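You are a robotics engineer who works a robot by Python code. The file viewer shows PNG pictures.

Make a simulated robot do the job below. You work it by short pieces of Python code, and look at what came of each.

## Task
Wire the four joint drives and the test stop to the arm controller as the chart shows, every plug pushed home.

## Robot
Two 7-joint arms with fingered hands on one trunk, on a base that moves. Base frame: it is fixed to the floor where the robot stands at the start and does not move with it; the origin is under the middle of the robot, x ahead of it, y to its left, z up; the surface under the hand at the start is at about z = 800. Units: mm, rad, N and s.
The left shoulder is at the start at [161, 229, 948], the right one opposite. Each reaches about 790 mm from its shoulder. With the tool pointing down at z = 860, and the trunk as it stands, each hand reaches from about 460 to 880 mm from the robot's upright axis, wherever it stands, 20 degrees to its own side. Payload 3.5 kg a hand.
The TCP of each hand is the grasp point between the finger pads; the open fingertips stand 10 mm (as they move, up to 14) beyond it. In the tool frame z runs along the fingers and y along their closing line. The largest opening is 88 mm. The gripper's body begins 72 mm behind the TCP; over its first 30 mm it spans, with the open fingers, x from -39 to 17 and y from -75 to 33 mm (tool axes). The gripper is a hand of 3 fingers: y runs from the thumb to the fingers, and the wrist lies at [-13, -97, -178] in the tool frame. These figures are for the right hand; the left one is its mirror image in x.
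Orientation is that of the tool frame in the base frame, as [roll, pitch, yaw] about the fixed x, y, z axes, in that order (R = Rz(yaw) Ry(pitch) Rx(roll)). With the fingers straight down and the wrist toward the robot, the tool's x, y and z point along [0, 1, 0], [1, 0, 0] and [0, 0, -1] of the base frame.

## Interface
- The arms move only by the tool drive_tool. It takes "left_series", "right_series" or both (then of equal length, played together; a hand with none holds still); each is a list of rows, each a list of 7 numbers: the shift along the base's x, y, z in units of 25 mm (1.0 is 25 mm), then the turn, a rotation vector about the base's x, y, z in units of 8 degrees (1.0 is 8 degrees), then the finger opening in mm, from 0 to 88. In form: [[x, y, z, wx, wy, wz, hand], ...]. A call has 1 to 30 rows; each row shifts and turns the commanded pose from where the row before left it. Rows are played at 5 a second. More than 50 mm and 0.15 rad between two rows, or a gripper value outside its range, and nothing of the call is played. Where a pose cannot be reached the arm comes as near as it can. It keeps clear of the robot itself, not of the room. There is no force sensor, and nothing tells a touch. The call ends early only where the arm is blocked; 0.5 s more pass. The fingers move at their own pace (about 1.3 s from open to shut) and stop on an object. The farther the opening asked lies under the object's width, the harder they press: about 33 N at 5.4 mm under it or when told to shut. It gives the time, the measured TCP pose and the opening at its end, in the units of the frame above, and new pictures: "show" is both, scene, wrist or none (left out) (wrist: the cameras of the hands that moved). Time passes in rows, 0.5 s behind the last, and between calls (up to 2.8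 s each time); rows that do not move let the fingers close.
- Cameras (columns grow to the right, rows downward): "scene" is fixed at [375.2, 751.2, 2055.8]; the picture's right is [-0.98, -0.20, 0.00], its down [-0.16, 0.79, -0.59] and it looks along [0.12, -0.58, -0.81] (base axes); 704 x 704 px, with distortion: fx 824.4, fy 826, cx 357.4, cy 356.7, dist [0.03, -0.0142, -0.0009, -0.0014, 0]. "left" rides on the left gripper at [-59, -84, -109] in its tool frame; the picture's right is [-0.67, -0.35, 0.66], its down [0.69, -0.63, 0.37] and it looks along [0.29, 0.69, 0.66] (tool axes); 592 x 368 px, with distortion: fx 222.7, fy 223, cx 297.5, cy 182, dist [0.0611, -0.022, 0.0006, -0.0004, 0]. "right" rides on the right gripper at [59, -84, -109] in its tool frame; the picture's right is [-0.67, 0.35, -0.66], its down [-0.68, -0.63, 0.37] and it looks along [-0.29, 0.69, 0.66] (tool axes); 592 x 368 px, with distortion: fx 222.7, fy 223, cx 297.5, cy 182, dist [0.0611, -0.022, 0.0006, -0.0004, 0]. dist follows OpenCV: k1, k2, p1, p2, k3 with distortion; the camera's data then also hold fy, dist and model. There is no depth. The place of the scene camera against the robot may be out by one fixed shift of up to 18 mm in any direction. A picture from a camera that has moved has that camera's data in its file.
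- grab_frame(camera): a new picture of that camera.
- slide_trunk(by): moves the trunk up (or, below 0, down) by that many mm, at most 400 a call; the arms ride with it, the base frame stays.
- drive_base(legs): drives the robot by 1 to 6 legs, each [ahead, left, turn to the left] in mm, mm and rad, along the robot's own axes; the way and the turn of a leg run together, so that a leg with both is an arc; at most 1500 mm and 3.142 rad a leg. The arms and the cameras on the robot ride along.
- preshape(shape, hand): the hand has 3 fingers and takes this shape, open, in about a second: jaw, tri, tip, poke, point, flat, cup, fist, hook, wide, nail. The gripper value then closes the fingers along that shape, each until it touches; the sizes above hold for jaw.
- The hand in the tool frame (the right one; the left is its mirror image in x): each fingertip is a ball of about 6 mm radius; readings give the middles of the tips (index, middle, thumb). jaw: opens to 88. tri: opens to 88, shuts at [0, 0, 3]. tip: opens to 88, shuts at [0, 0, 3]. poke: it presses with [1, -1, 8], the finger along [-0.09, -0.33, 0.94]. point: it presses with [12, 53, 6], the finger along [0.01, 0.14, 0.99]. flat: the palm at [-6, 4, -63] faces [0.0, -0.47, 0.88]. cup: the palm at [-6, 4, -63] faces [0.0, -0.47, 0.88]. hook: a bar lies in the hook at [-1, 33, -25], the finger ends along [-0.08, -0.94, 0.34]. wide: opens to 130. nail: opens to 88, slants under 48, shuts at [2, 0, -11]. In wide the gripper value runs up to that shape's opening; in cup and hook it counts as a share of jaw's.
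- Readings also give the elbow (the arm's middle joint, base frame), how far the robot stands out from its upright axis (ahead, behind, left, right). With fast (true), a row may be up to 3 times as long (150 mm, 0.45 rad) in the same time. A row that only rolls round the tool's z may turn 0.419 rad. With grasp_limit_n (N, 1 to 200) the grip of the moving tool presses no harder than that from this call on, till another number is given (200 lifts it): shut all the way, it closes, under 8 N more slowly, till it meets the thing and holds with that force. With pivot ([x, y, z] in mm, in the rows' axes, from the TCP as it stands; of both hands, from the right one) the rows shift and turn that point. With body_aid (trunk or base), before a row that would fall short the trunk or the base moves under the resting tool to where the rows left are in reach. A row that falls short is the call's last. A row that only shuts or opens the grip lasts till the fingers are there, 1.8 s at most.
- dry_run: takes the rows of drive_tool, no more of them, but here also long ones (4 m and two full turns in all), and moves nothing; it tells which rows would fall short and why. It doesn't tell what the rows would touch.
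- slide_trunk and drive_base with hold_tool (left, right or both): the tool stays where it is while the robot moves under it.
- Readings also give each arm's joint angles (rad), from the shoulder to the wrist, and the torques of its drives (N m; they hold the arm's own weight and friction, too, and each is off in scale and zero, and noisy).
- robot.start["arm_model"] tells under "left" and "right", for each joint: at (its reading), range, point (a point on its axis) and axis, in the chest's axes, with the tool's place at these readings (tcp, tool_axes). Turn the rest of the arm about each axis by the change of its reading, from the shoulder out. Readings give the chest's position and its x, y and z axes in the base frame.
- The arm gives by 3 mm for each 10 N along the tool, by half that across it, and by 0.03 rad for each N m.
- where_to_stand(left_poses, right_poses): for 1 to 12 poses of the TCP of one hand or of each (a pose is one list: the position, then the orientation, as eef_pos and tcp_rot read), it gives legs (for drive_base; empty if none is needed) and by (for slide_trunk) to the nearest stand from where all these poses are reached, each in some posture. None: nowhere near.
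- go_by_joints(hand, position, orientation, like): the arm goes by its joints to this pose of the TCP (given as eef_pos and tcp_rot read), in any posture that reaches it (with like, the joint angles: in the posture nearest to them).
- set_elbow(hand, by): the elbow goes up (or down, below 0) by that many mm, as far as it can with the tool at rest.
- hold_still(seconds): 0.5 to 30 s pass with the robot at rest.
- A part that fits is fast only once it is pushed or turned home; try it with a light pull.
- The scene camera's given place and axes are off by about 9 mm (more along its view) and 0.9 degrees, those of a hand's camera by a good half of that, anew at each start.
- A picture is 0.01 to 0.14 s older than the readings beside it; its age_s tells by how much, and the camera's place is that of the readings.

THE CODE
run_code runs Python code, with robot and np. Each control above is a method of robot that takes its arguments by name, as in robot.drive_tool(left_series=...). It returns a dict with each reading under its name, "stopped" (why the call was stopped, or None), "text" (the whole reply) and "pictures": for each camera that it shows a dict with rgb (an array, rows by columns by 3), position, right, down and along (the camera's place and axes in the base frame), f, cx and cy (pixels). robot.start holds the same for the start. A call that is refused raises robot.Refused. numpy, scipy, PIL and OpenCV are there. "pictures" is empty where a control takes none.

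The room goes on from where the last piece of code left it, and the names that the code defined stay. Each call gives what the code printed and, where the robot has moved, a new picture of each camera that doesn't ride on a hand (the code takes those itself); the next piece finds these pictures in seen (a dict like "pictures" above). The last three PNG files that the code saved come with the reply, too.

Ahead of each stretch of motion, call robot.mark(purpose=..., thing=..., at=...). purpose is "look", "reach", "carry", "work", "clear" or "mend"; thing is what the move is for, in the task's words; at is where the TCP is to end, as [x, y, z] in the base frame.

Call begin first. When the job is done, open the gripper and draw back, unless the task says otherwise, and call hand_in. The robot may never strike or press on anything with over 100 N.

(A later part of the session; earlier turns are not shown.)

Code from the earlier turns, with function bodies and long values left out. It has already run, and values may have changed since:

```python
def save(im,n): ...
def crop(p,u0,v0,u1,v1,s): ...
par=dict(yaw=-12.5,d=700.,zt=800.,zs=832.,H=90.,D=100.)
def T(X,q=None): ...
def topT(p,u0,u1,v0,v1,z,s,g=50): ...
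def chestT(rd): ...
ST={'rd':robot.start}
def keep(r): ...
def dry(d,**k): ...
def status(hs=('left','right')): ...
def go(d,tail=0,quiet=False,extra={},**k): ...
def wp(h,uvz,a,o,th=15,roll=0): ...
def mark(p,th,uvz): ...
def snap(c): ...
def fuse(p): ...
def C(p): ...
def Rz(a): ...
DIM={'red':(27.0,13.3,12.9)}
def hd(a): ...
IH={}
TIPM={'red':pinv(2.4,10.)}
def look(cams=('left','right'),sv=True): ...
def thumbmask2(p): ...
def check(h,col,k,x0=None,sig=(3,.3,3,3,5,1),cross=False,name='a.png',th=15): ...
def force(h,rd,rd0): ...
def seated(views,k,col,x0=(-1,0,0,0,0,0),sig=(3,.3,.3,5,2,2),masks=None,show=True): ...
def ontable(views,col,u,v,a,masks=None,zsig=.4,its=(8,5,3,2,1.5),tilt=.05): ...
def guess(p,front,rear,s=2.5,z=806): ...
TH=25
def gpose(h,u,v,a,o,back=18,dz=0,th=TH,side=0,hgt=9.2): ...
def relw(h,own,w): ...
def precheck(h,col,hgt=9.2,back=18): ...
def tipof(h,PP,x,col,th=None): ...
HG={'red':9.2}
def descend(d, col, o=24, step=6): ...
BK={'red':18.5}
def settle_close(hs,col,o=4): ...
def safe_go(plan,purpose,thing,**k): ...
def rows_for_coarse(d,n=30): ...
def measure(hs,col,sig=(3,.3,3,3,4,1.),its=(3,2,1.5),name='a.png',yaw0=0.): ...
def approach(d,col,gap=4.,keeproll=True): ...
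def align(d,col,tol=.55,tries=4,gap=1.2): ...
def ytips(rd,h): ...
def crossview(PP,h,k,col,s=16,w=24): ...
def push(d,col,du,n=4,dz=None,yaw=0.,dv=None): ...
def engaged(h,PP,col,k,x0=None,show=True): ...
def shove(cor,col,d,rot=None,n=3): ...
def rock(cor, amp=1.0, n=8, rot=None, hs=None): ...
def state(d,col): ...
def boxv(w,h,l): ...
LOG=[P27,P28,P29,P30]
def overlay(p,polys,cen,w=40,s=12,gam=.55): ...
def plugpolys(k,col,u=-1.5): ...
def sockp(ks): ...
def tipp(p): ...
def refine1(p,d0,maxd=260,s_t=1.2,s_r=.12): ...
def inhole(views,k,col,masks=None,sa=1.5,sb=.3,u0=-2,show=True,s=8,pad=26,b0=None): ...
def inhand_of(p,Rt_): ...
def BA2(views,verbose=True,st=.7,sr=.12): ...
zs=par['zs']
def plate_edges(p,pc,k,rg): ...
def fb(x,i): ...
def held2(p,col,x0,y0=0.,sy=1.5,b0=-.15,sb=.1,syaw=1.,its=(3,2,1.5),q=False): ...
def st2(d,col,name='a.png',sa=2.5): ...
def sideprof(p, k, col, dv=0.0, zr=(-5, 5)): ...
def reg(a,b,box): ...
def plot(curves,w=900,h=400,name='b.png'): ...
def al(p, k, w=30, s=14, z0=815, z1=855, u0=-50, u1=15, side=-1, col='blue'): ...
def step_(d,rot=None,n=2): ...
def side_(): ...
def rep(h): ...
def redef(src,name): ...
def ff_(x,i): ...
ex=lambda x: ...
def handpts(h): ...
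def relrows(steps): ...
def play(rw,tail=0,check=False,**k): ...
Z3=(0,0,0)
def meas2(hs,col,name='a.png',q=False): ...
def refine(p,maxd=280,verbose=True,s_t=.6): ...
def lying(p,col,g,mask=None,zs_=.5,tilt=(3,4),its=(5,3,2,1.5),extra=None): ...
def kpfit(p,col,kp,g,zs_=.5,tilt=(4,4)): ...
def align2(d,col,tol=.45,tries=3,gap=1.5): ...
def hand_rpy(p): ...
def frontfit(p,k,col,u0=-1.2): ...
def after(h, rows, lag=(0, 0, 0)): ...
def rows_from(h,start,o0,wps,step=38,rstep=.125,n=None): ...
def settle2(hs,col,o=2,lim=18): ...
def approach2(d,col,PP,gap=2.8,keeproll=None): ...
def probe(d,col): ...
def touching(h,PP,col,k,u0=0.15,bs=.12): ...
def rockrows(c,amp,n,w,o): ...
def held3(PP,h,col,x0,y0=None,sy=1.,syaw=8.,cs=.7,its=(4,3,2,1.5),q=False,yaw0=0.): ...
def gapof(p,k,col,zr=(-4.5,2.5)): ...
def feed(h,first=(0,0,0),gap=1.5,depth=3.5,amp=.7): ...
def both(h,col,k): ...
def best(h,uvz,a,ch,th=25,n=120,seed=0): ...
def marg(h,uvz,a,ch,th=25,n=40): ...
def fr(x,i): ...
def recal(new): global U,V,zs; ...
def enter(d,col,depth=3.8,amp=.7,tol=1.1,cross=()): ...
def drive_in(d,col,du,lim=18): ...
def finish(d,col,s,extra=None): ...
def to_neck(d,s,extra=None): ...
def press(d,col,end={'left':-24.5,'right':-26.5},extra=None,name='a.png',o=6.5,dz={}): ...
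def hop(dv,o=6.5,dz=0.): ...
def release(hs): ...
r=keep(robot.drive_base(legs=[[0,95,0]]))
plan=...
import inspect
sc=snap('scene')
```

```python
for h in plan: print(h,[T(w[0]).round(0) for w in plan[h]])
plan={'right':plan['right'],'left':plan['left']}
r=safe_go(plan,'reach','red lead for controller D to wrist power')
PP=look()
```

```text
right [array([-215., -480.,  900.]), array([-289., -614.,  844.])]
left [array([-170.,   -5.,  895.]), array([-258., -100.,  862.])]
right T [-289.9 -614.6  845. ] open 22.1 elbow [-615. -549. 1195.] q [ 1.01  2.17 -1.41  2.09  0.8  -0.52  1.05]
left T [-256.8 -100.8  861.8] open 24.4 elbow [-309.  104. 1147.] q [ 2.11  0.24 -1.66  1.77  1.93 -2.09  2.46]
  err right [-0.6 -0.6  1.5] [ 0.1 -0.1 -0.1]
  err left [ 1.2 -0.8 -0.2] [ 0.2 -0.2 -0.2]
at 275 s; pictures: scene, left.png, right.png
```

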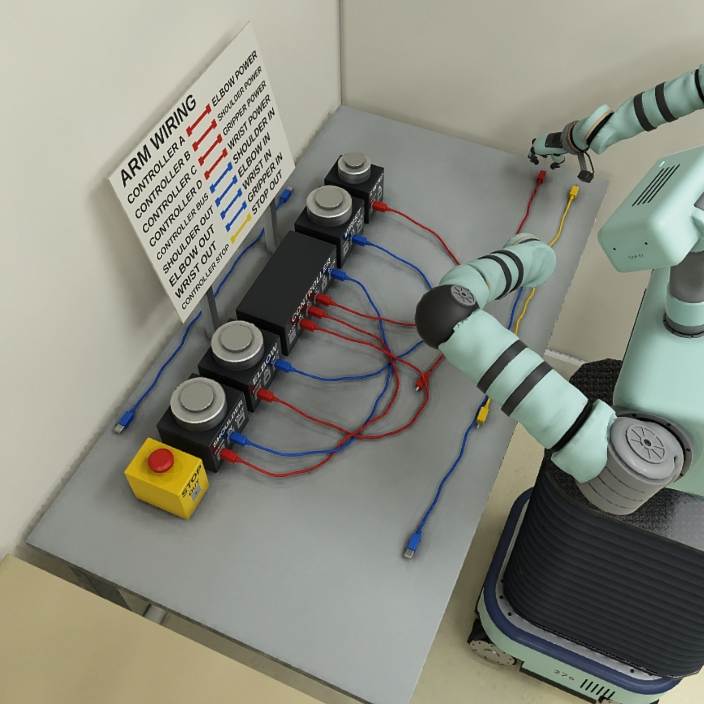

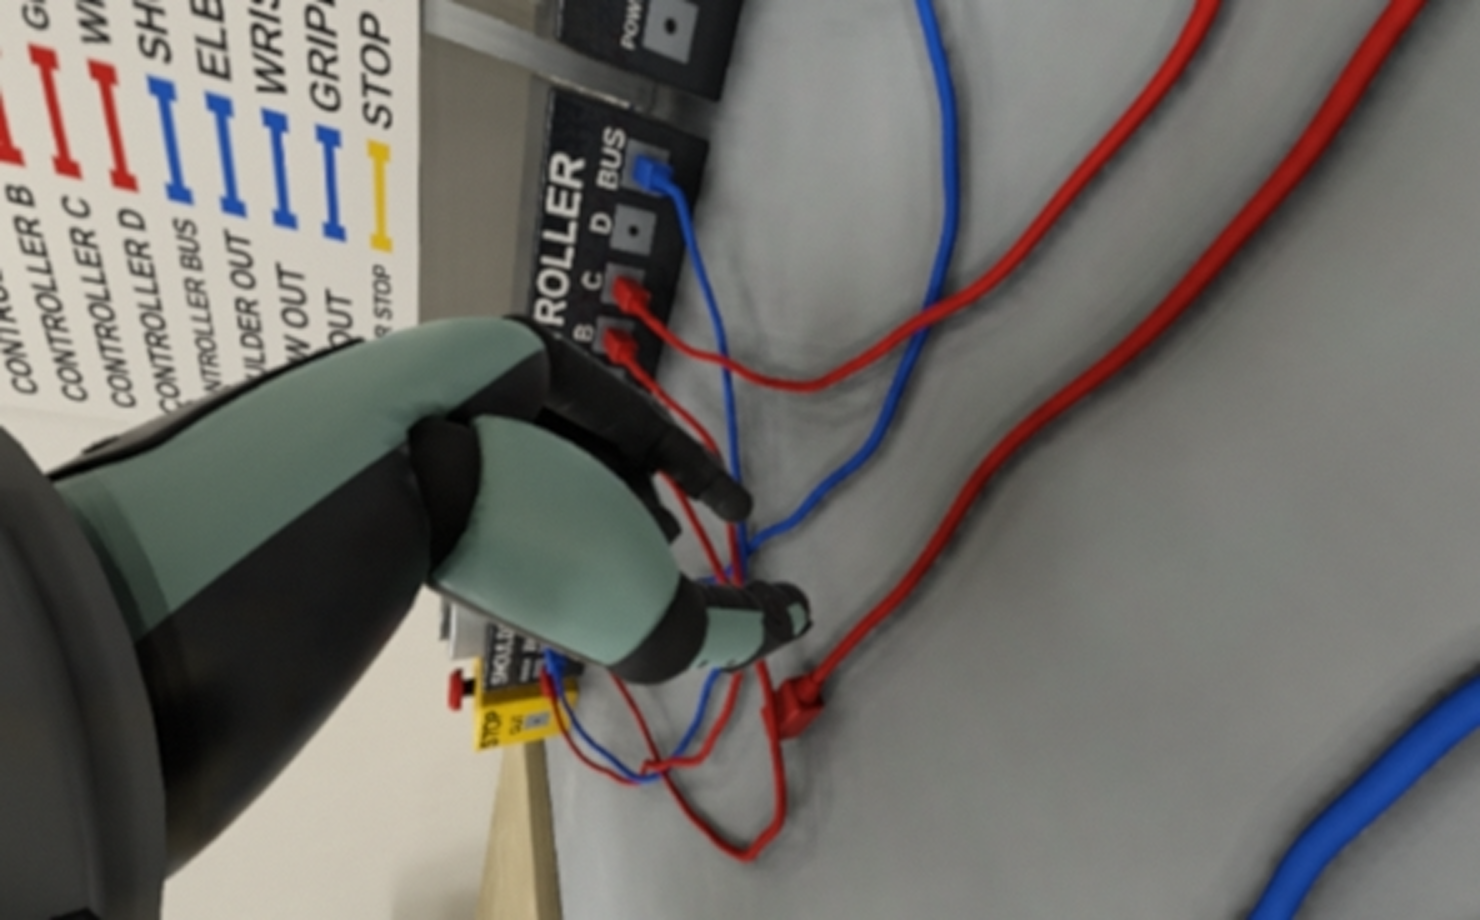

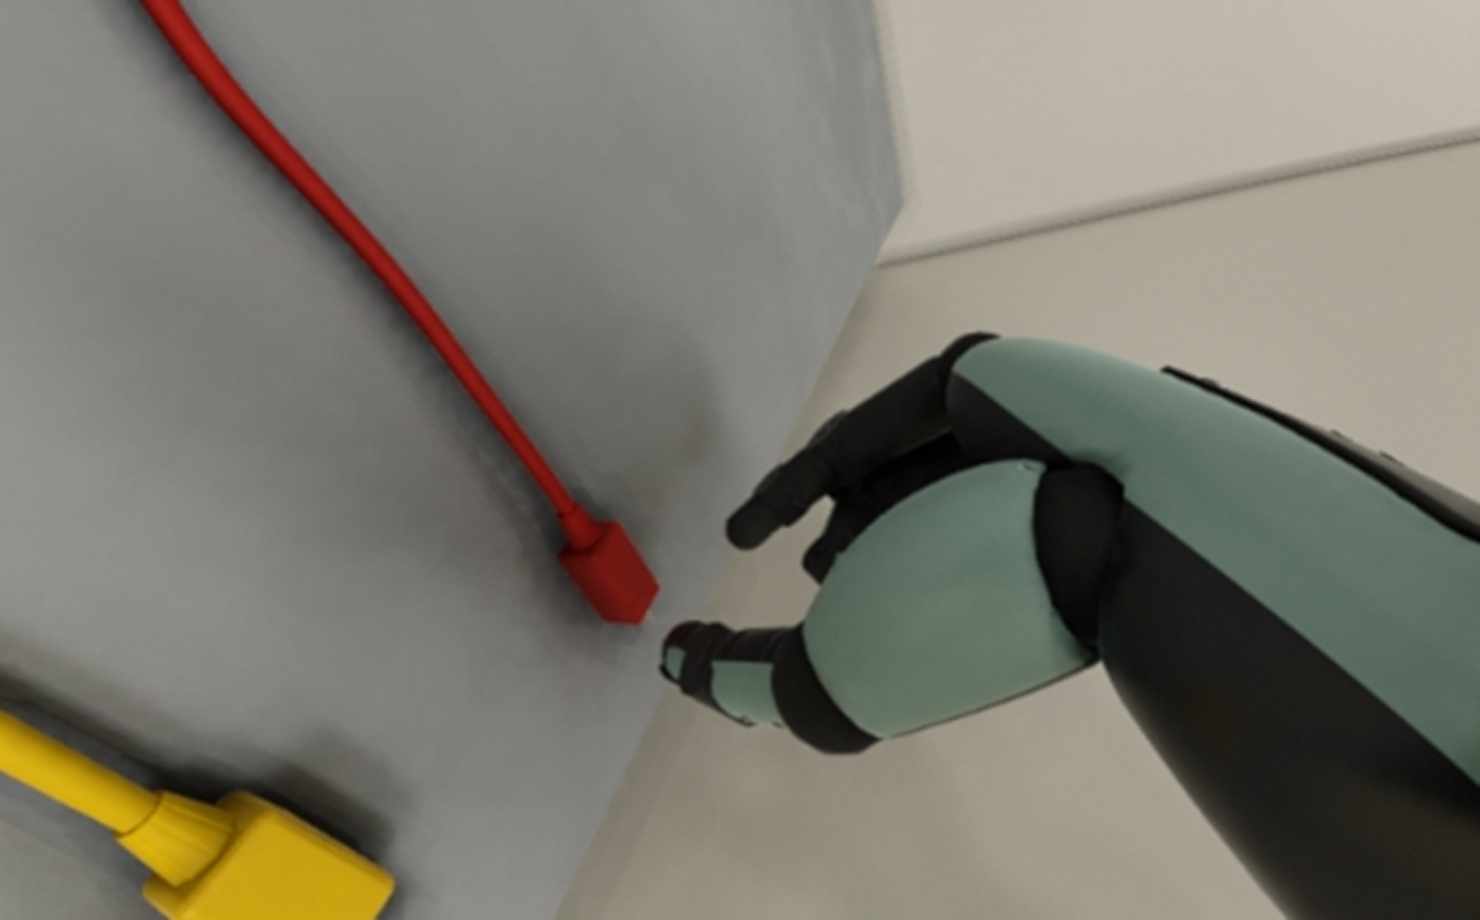

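```python
p=PP['right']; refine(p)
g=guess(p,(645,603),(585,545),z=807); print(g)
xr,im=lying(p,'red',g,tilt=(1,1)); save(im,'a.png')
print(T(p['position']).round(1))
```

```text
right no plates
(np.float64(-286.1725780413367), np.float64(-633.1489009941947), np.float64(-79.30997714989543))
red lying [-289.52 -629.41  -89.19   -0.27   -0.01    0.47] sd [0.21 0.32 0.47 0.29 0.81 0.65] res 0.08 90 max u -287.0
[-375.6 -517.4  918.2]
at 275 s; pictures: a.png
```

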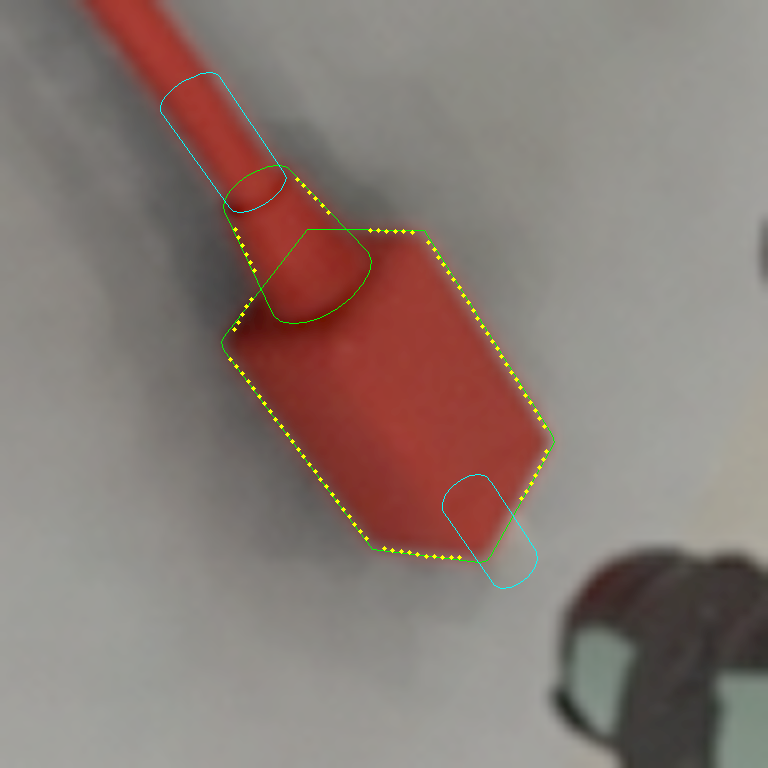

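```python
PY1=p
mark('reach','red lead for controller D to wrist power',(xr[0],xr[1]+18.5,812))
descend({'right':(p,xr)},'red',step=7)
PY2=fuse(snap('right'))
r=settle2(['right'],'red',lim=12)
```

```text
right T [-289.4 -610.7  811.2] open 22.1 elbow [-600. -553. 1178.] q [ 1.02  2.09 -1.49  2.07  0.61 -0.55  1.23]
  err right [-0.3  0.8 -0.6] [ 0.1 -0.1  0.1]
right held [18.25 -1.72 -4.39 -0.17  0.56 -0.49  0.    0.    0.   -0.24 -0.25] sd [0.68 0.47 0.41 1.83 0.73 0.77] res 0.21 [50] | tip [-290.7  -638.48  806.8 ] rpy [ -0.1   0.7 -89.6]
   off [-0.3 -1.7  0.5] rpy in hand [-0.2  0.6 -0.5] tcp z 811.4
right 9.4 [[1.9, 9.0, 3.3], [-6.6, -2.4, -43.9], [-0.8, -12.1, 1.9]]
at 279 s; pictures: scene, a.png
```

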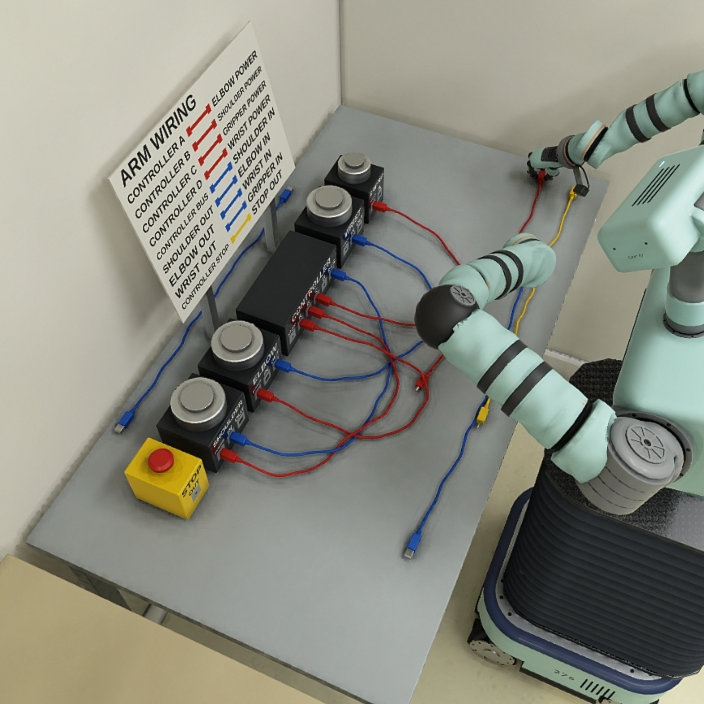

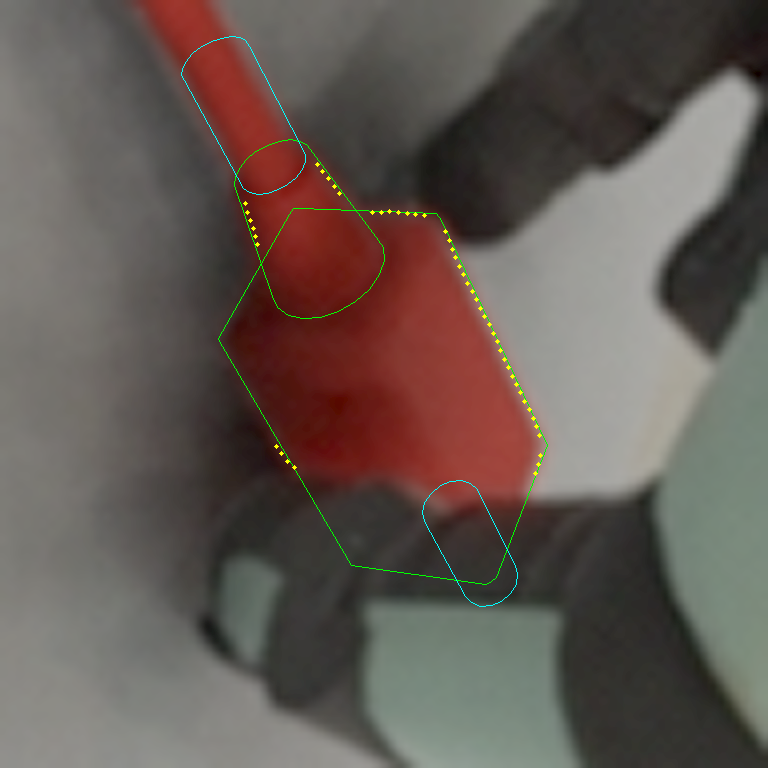

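```python
PP,o=meas2(['right'],'red')
for L in LOG[-12:]:
    for h,q in L.items(): print(h,q['rd'][h+'_gripper_width'],q['rd'][h+'_fingertips'][0],q['rd'][h+'_fingertips'][2])
```

```text
right held [ 19.35  -0.05  -1.67  -3.23 -10.2    0.9   -0.13] sd [0.51 0.53 0.54 2.61 1.18 0.95 0.09] res 0.45 48 | tip [-289.21 -638.73  812.22] rpy [ -3.1 -10.1 -88.2]
left 10.0 [0.3, 9.8, 2.7] [0.6, -11.0, 1.8]
right 10.0 [1.0, 9.8, 2.5] [0.6, -11.2, 1.8]
left 10.0 [0.3, 9.8, 2.7] [0.6, -11.0, 1.8]
right 10.0 [1.0, 9.8, 2.5] [0.6, -11.2, 1.8]
left 10.0 [0.3, 9.8, 2.7] [0.6, -11.0, 1.8]
right 10.0 [1.0, 9.8, 2.5] [0.6, -11.2, 1.8]
left 10.1 [0.3, 9.8, 2.7] [-1.0, -10.6, 2.2]
right 9.8 [0.7, 9.3, 2.6] [0.2, -11.7, 2.3]
left 8.8 [-2.2, 10.0, 2.7] [-1.5, -10.4, 1.9]
right 8.4 [0.7, 9.3, 2.6] [1.8, -10.4, 2.4]
left 4.2 [-2.3, 3.8, 3.1] [-2.3, -9.1, 1.6]
right 4.5 [2.1, 2.5, 2.2] [2.2, -3.5, 1.3]
left 20.6 [-0.7, 16.5, 2.6] [-0.4, -15.9, 1.9]
right 18.0 [-0.2, 14.5, 4.2] [-0.5, -15.1, 1.9]
left 4.9 [-1.6, 6.4, 3.3] [-2.6, -9.0, 3.3]
right 4.3 [0.5, 7.6, 4.6] [2.3, -9.4, 3.0]
left 4.5 [0.1, 11.1, 3.2] [0.5, -11.3, 4.2]
left 5.4 [-5.7, 3.3, 2.0] [-5.8, -3.4, 1.2]
at 279 s; pictures: a.png
```

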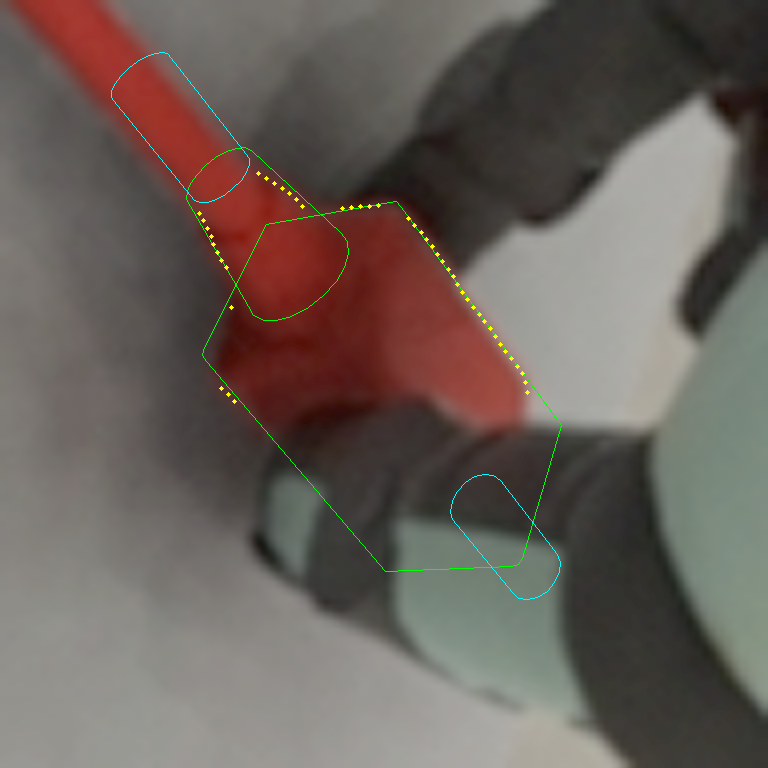

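```python
p=PP['right']
ims=[]
for yw in (8,-8):
    x,tip,ang,im=held2(p,'red',[18,0,-4.3,0,0,yw],y0=-1,sy=1.5,syaw=12,its=(5,3,2,1.5)); ims.append(im)
save(np.hstack(ims),'a.png')
```

```text
right held [17.03  1.57 -3.96 -3.68  0.34  9.94 -0.16] sd [0.91 1.03 1.09 2.39 2.55 2.18 0.09] res 0.27 42 | tip [-286.05 -636.36  808.11] rpy [ -3.5   0.4 -79.1]
right held [17.23  1.27 -3.6  -3.81 -0.76  8.95 -0.17] sd [0.88 1.08 1.14 2.41 2.68 2.29 0.09] res 0.28 45 | tip [-286.52 -636.6   808.66] rpy [ -3.7  -0.7 -80.1]
at 279 s; pictures: a.png
```

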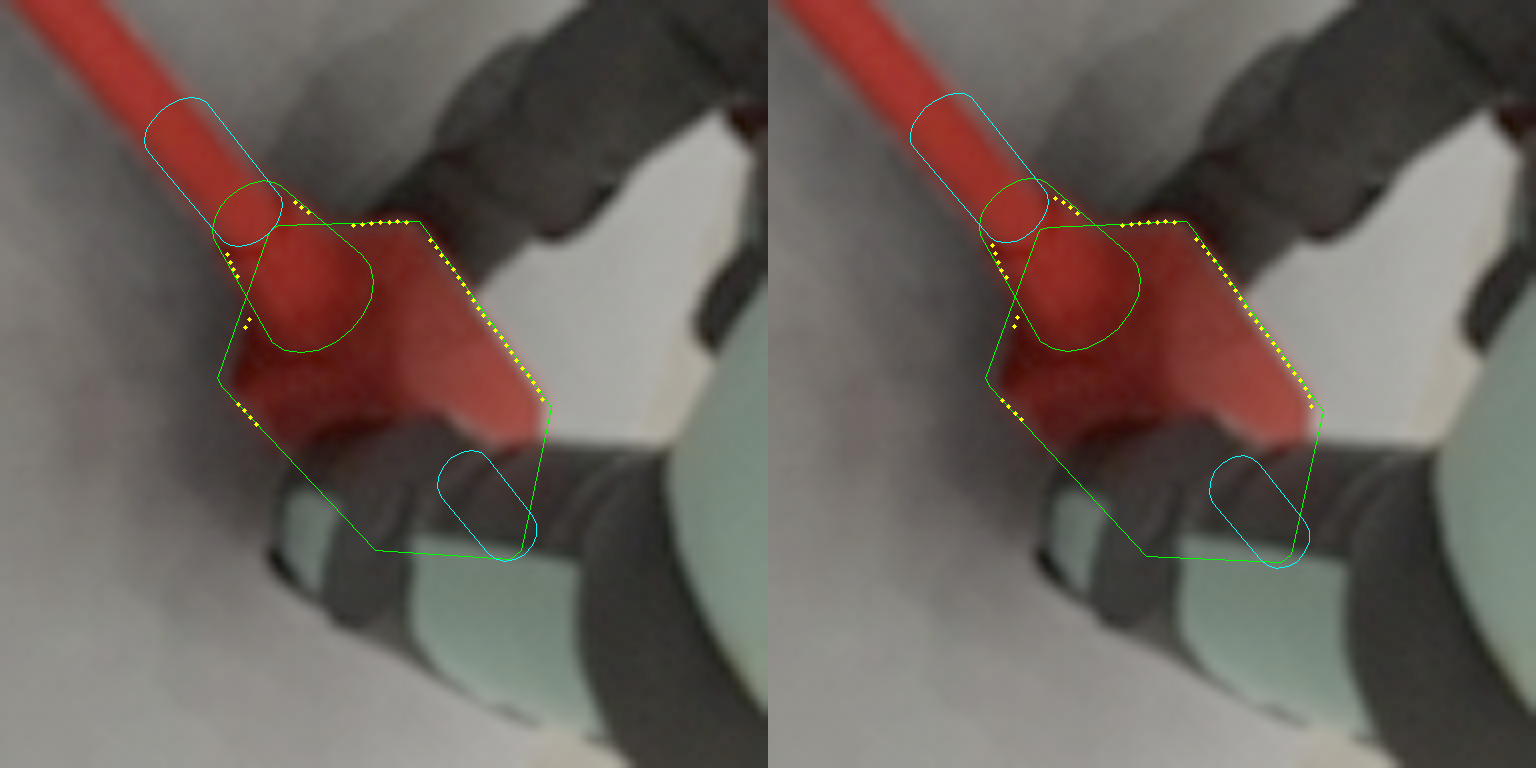

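```python
mark('carry','red lead for controller D to wrist power',(-289,-611,850))
r=play({'right':relrows([((0,0,1),Z3,2,1),((0,0,4),Z3,2,1),((0,0,30),Z3,2,3)])},grasp_limit_n=9)
print(r['right_gripper_width'],r['right_fingertips'])
p=fuse(snap('right')); x,tip,ang,im=held2(p,'red',[17.5,0,-4.0,0,0,3],y0=-.3,sy=1.5,syaw=12,its=(5,3,2,1.5)); save(im,'a.png')
```

```text
8.8 [[0.7, 7.9, 3.2], [-7.4, -3.0, -49.9], [1.9, -11.7, 1.7]]
right held [18.3  -1.06 -5.7   1.14  1.61 -2.93 -0.17] sd [0.79 1.13 0.97 1.72 2.23 2.52 0.09] res 0.15 46 | tip [-290.41 -638.2   841.05] rpy [  1.2   1.6 -92. ]
at 281 s; pictures: scene, a.png
```

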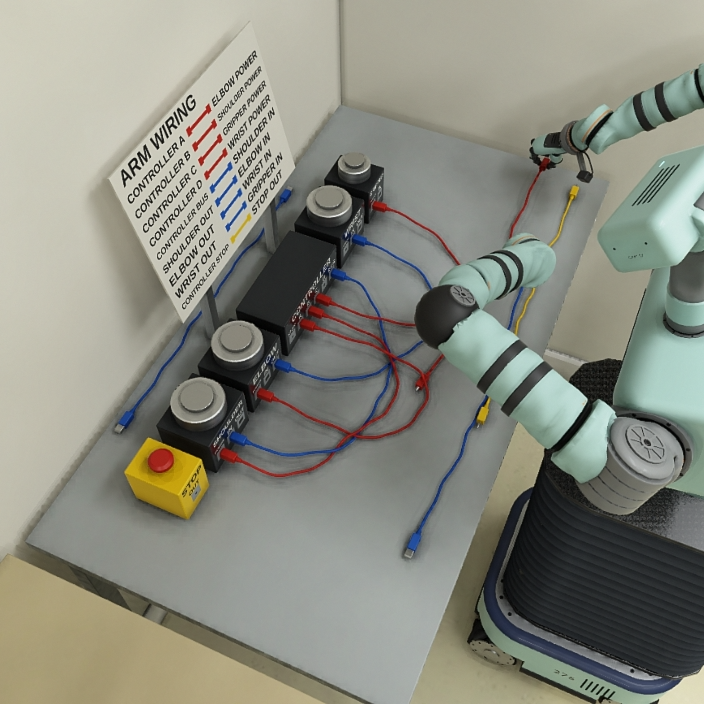

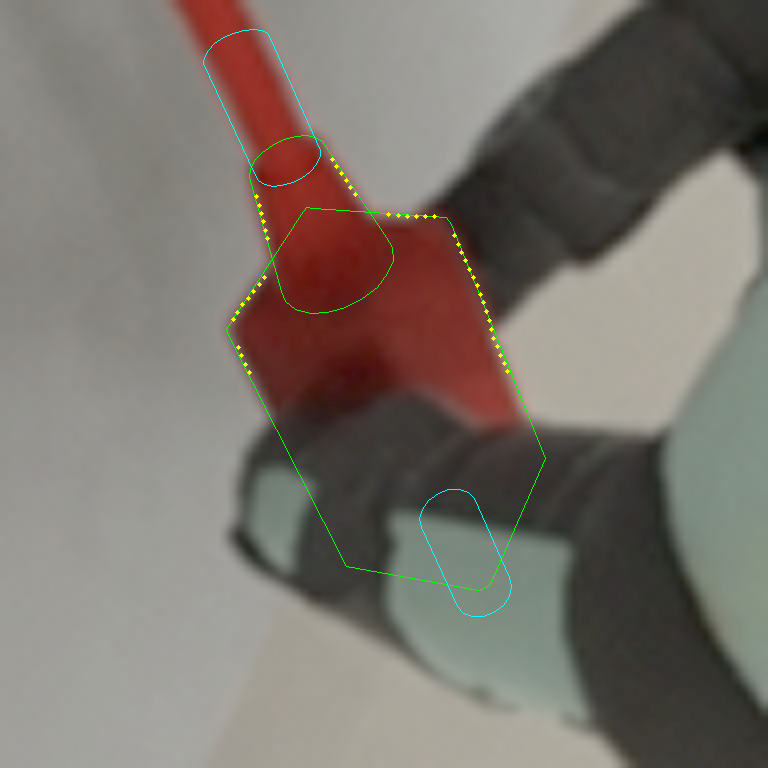

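```python
IH['right']=x[:6]
pl={'right':[wp('right',(-292,-606,1020),hd(-85),2,TH)]}
dry(pl,step=25)
mark('carry','red lead for controller D to wrist power',(-292,-606,1020))
r=go(pl,step=25,extra=dict(grasp_limit_n=10)); print(r['right_gripper_width'],r['right_fingertips'])
PP=look()
```

```text
9 rows: every row is in reach
right fingertips at the last pose, as now bent (base frame): [[245.0, -684.0, 1016.0], [236.0, -666.0, 1068.0], [224.0, -678.0, 1017.0]]
right T [-292.8 -607.2 1020.1] open 8.7 elbow [-673. -498. 1255.] q [ 1.    2.48 -1.02  2.02  1.97 -0.68  0.1 ]
  err right [-0.8 -1.2  0.1] [ 0.3  0.3 -0.1]
8.7 [[3.1, 9.4, 4.2], [-7.4, -3.0, -49.9], [1.7, -12.4, 1.5]]
at 284 s; pictures: scene, left.png, right.png
```

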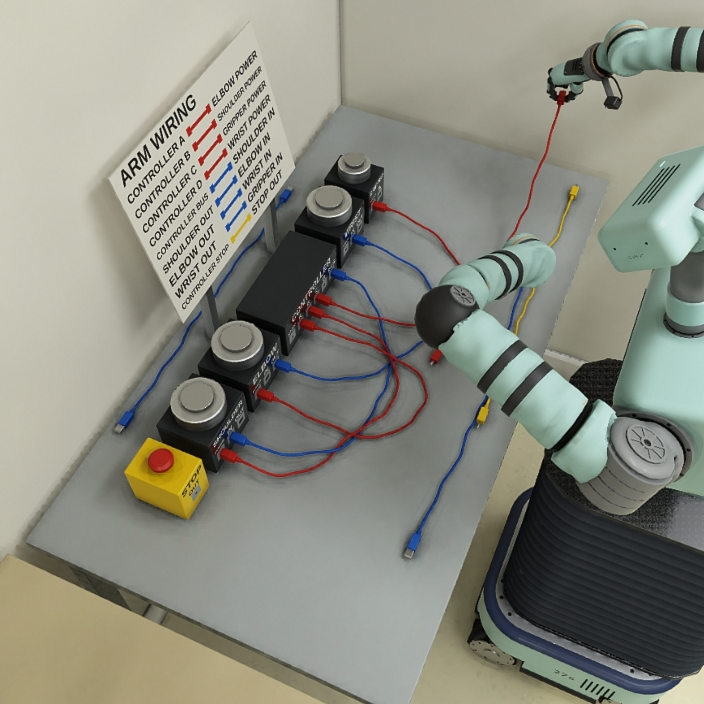

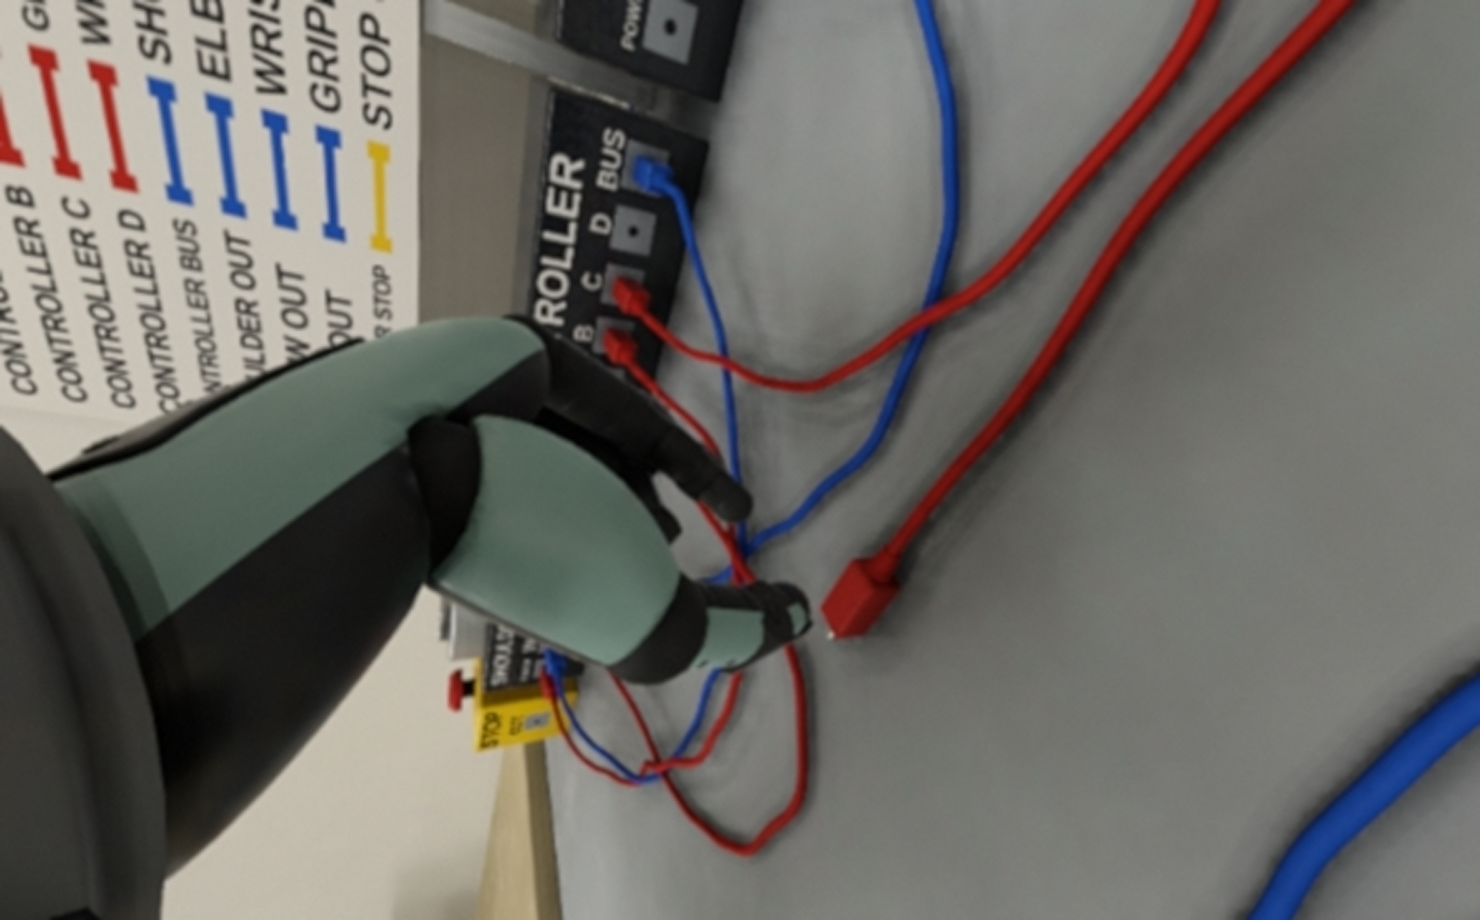

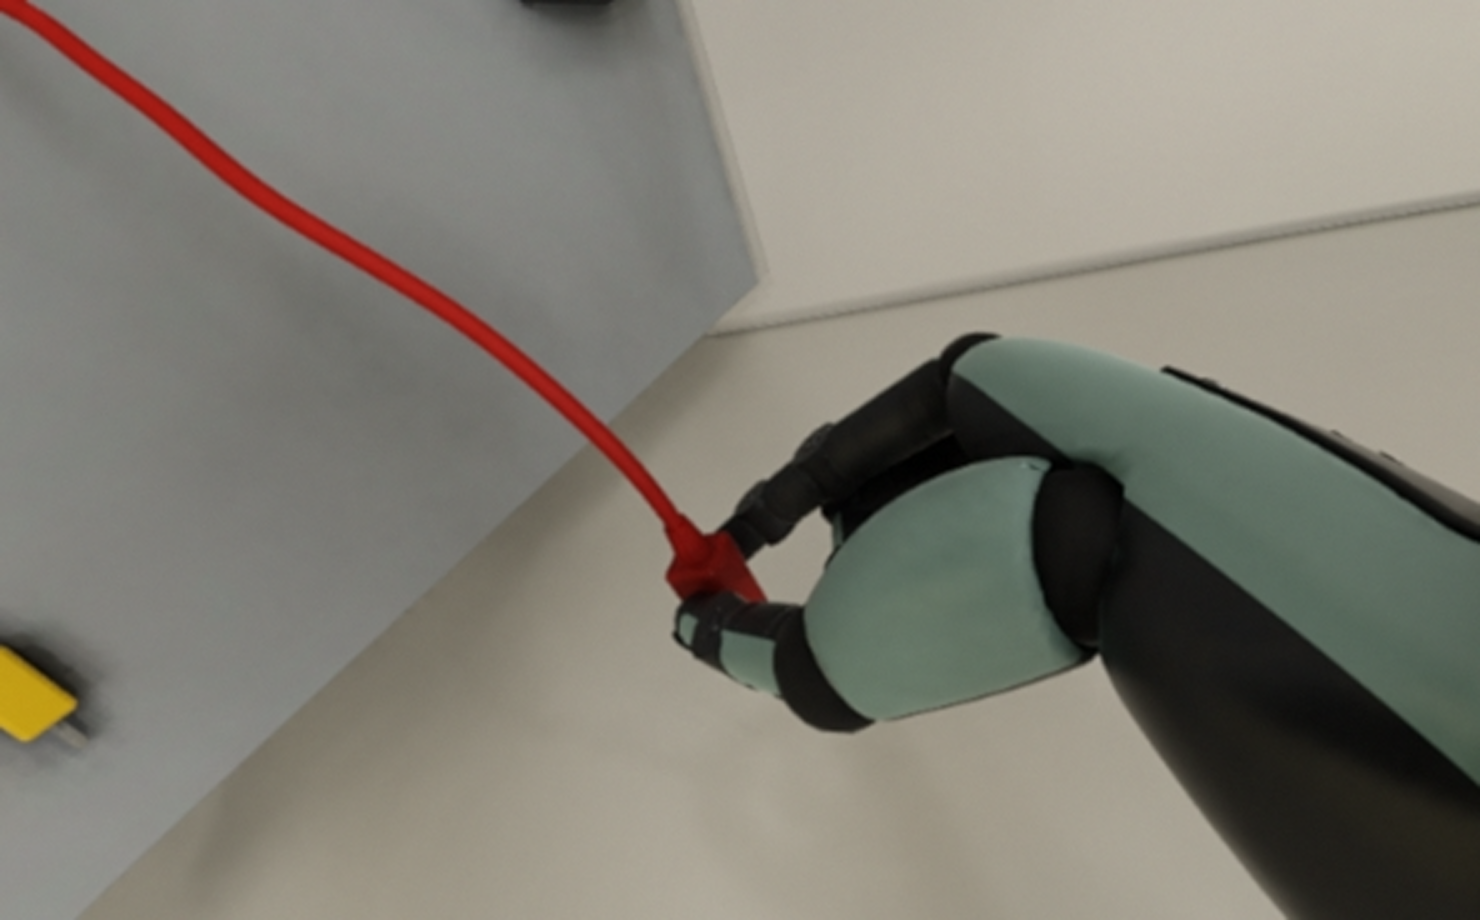

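```python
PY3=PP['right']
p=PP['left']; refine(p)
g=guess(p,(838,625),(875,575),z=807); print(g)
xl,im=lying(p,'red',g,tilt=(1,1)); save(im,'a.png')
x,tip,ang,im=held2(PP['right'],'red',IH['right'],y0=-.3,sy=1.5,syaw=12,its=(5,3,2,1.5)); save(im,'b.png')
```

```text
left no plates
(np.float64(-251.18820421928064), np.float64(-55.74283946808554), np.float64(82.79464923861255))
red lying [-249.79  -56.3    82.04   -1.03   -0.27    1.19] sd [0.34 0.48 0.56 0.41 0.89 0.75] res 0.2 64 max u -246.0
right held [18.93  2.41 -6.22 -3.83  0.16  5.1  -0.2 ] sd [0.86 1.09 1.05 1.71 2.36 2.25 0.09] res 0.2 48 | tip [-287.53 -635.08 1013.19] rpy [ -4.1   0.4 -80. ]
at 284 s; pictures: a.png, b.png
```

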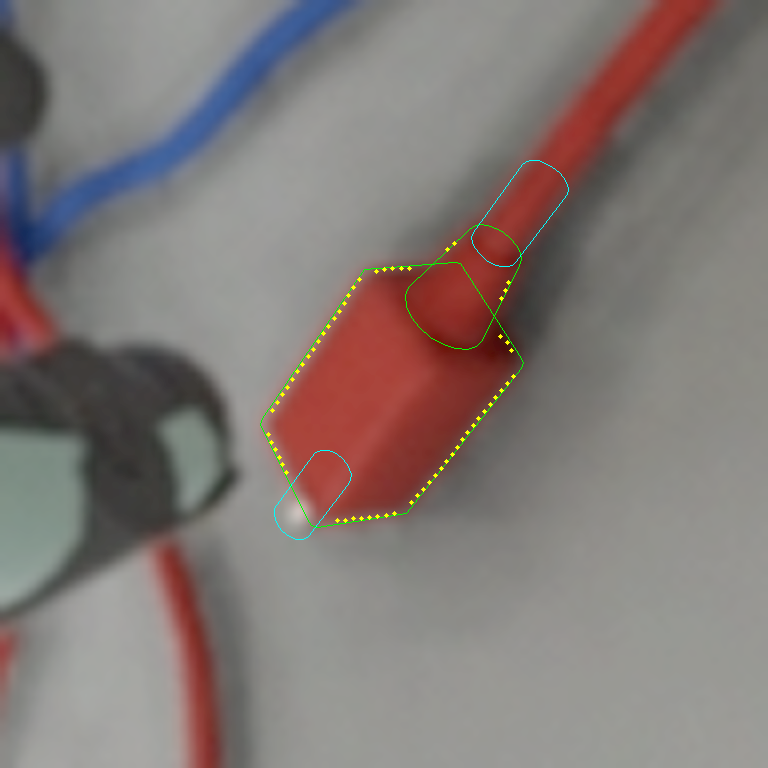

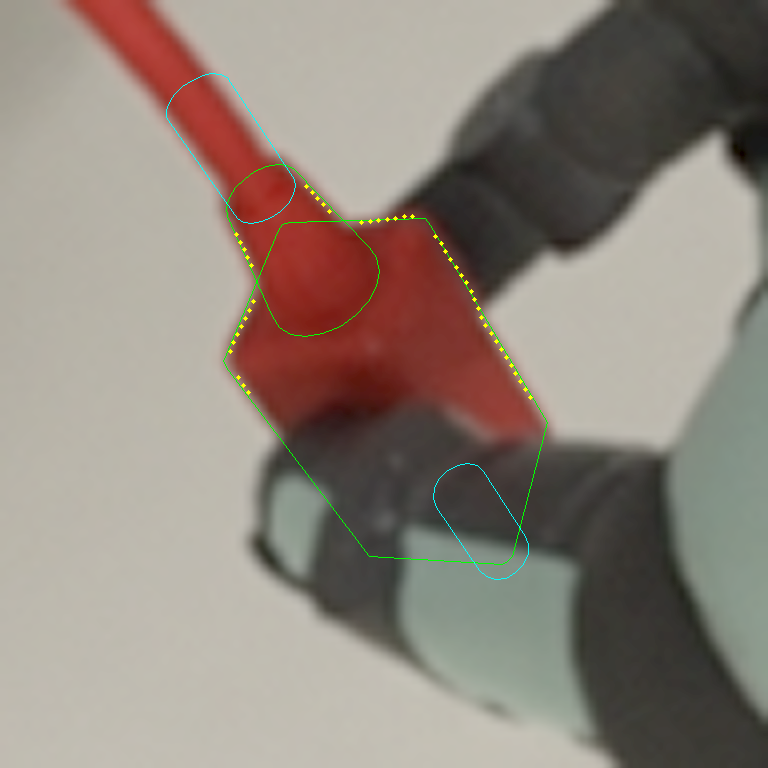

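```python
IH['right']=x[:6]
dry({'left':[relw('left',p,gpose('left',*xl[:3],24,dz=18,hgt=11.9,back=18.5)),relw('left',p,gpose('left',*xl[:3],24,hgt=11.9,back=18.5))]},step=9)
mark('reach','red lead for controller D to wrist power',(-252,-75,812))
descend({'left':(p,xl)},'red',step=9)
r=settle2(['left'],'red',lim=11)
```

```text
9 rows: every row is in reach
left fingertips at the last pose, as now bent (base frame): [[417.0, -178.0, 809.0], [393.0, -182.0, 852.0], [382.0, -165.0, 811.0]]
left T [-253.8  -75.4  813. ] open 24.4 elbow [-295.  123. 1112.] q [ 1.99  0.28 -1.73  1.83  1.75 -2.04  2.45]
  err left [-2.7 -0.8  1. ] [-0.2 -0.1  0.3]
left held [17.21  0.35 -5.81  0.07  0.93  0.66  0.    0.    0.   -0.29 -0.25] sd [0.65 0.49 0.42 1.92 0.76 0.93] res 0.1 [53] | tip [-250.98  -48.54  806.67] rpy [-0.1  1.  83.1]
   off [-1.3  0.3 -0.9] rpy in hand [0.1 0.9 0.7] tcp z 812.7
left 12.6 [[-1.5, 7.7, 3.0], [7.0, -2.6, -42.3], [0.4, -13.9, 2.2]]
at 288 s; pictures: scene, a.png
```

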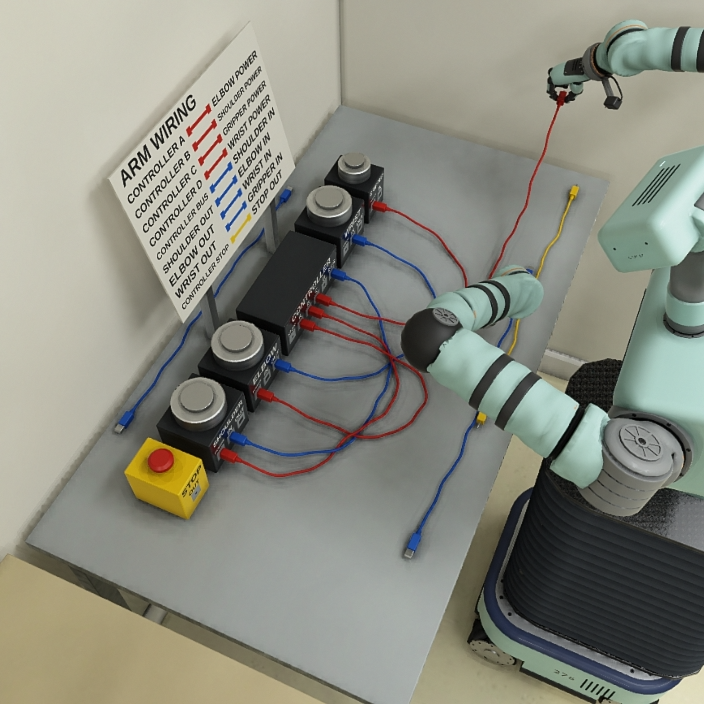

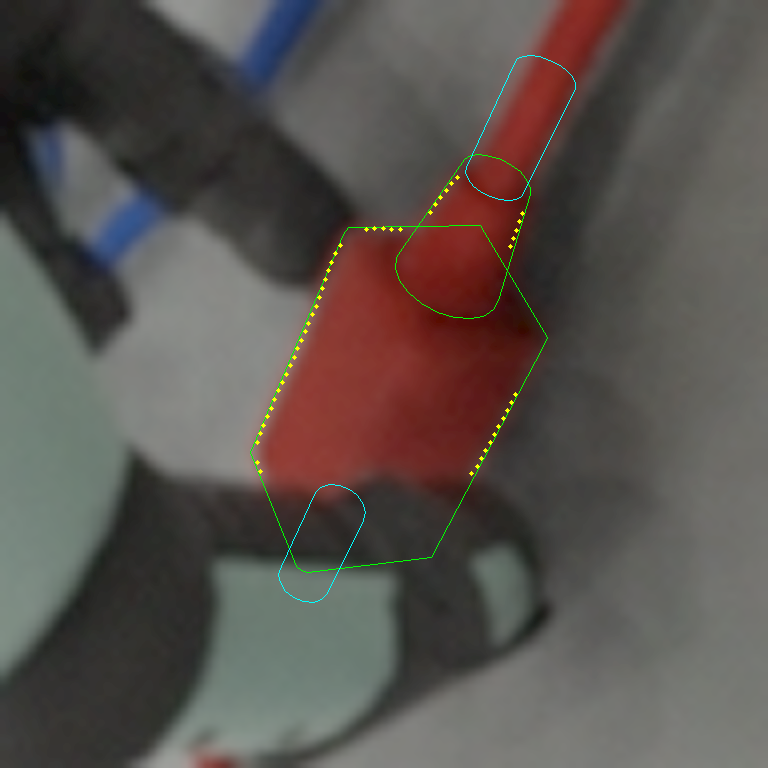

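```python
r=robot.grab_frame(camera='left'); print([k for k in r.keys()][:40])
for h in ('left','right'):
    print(h,r.get(h+'_gripper_width'),r.get(h+'_fingertips'))
p=fuse(snap('left')); x,tip,ang,im=held2(p,'red',IH['left'],y0=-.4,sy=1.5,syaw=12,its=(5,3,2,1.5)); save(im,'a.png')
```

```text
['stopped', 'text', 'taken', 'pictures']
left None None
right None None
left held [19.77  0.14 -6.69  0.04  1.27 -1.65 -0.14] sd [1.14 1.36 1.1  2.69 2.62 2.89 0.09] res 0.12 34 | tip [-249.26  -47.36  805.77] rpy [-0.1  1.3 80.8]
at 288 s; pictures: a.png
```

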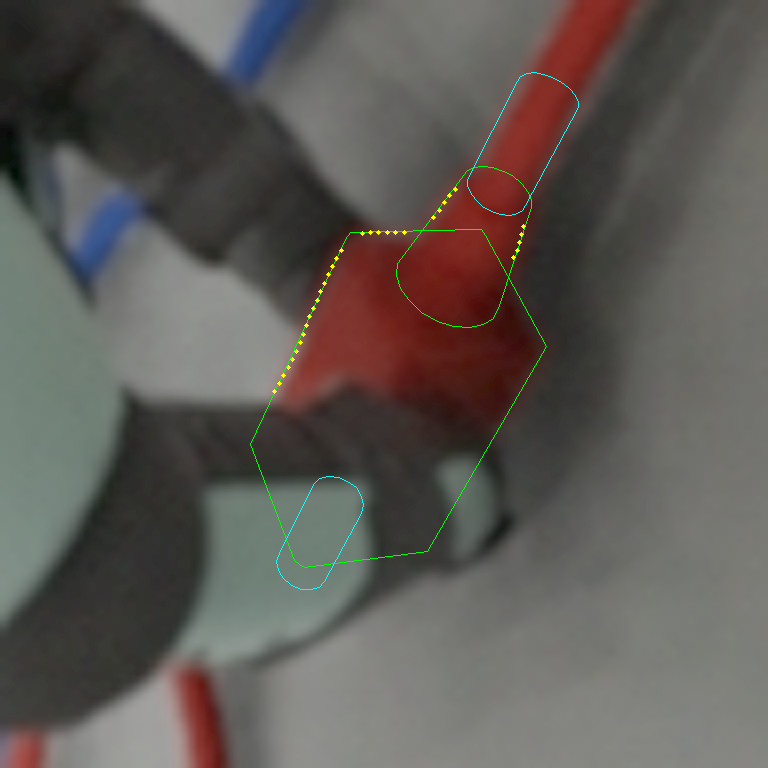

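```python
IH['left']=np.array([18.2,0,-5.9,0,1,0])
mark('carry','red lead for controller D to wrist power',(-254,-75,845))
r=play({'left':relrows([((0,0,2),Z3,2,1),((0,0,6),Z3,2,1),((0,0,24),Z3,2,2)])})
for h in ('left','right'): print(h,r[h+'_gripper_width'],r[h+'_fingertips'])
p=fuse(snap('left')); x,tip,ang,im=held2(p,'red',IH['left'],y0=-.4,sy=.8,syaw=4,its=(5,3,2,1.5)); save(im,'a.png')
pl={'left':[wp('left',(-215,-55,895),hd(55),2,TH),wp('left',(-88,-31,875),hd(0),2,TH)],'right':[wp('right',(-235,-420,965),hd(-52),2,TH),wp('right',(-108,-178,885),hd(-8),2,TH)]}
dry(pl)
```

```text
left 9.7 [[-1.5, 7.7, 3.0], [6.4, -1.5, -48.5], [0.5, -13.1, 1.8]]
right 8.0 [[2.3, 8.6, 4.4], [-7.4, -3.0, -49.9], [3.7, -12.2, 2.5]]
left held [20.14  0.16 -6.32  4.86 -0.38 -0.74 -0.07] sd [0.67 1.02 0.94 1.73 2.21 2.33 0.08] res 0.18 38 | tip [-247.73  -47.37  839.07] rpy [ 4.8 -0.3 81.7]
15 rows: every row is in reach
left fingertips at the last pose, as now bent (base frame): [[566.0, -175.0, 870.0], [555.0, -162.0, 921.0], [572.0, -155.0, 872.0]]
right fingertips at the last pose, as now bent (base frame): [[519.0, -298.0, 880.0], [501.0, -303.0, 933.0], [509.0, -317.0, 882.0]]
at 290 s; pictures: scene, a.png
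```

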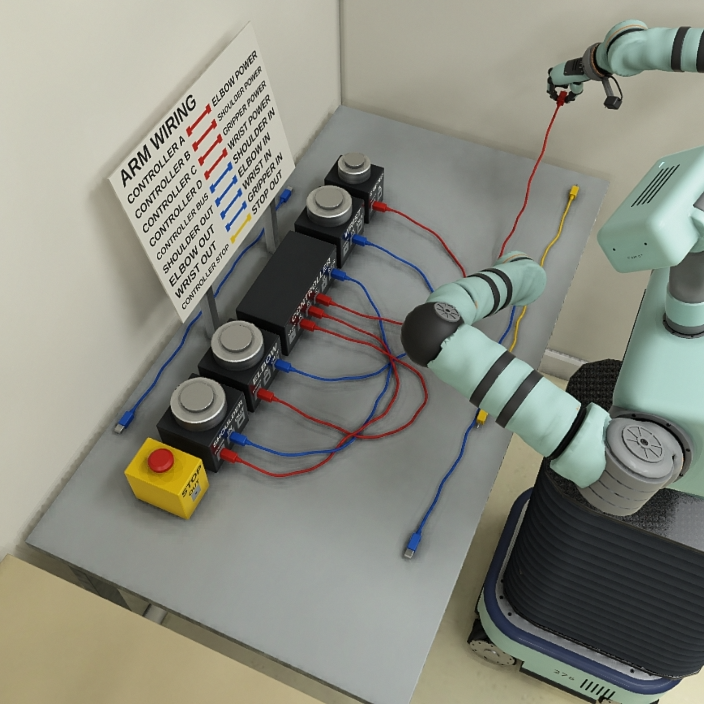

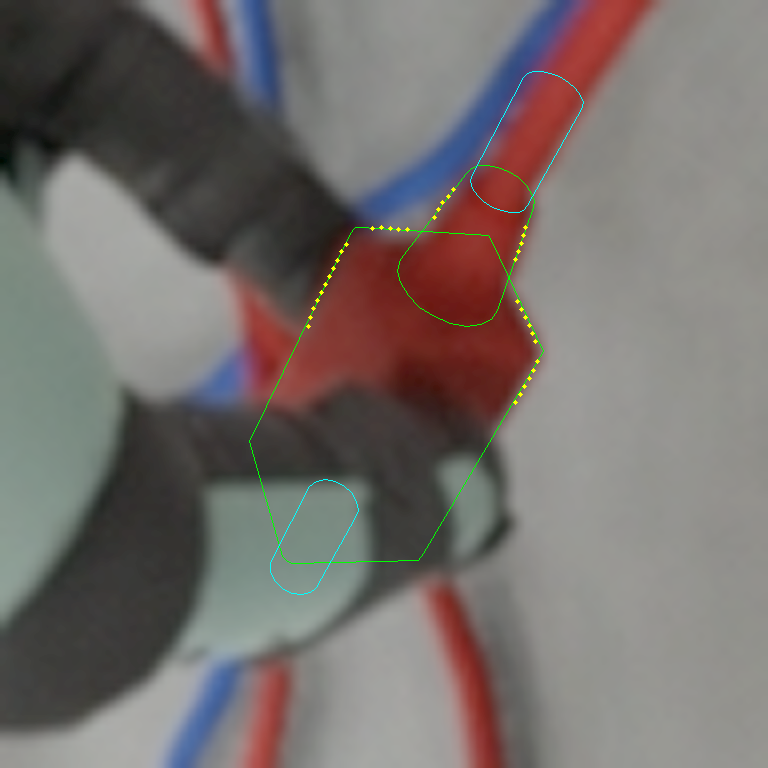

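```python
IH['left']=x[:6]
p=fuse(snap('right')); x,tip,ang,im=held2(p,'red',IH['right'],y0=-.3,sy=1.5,syaw=12,its=(5,3,2,1.5)); save(im,'b.png')
```

```text
right held [18.03  1.29 -7.32 -2.45  2.5   2.53 -0.18] sd [0.95 1.2  1.06 1.66 2.38 2.48 0.09] res 0.21 43 | tip [-289.14 -634.4  1011.67] rpy [ -2.7   2.6 -82.6]
at 290 s; pictures: b.png
```

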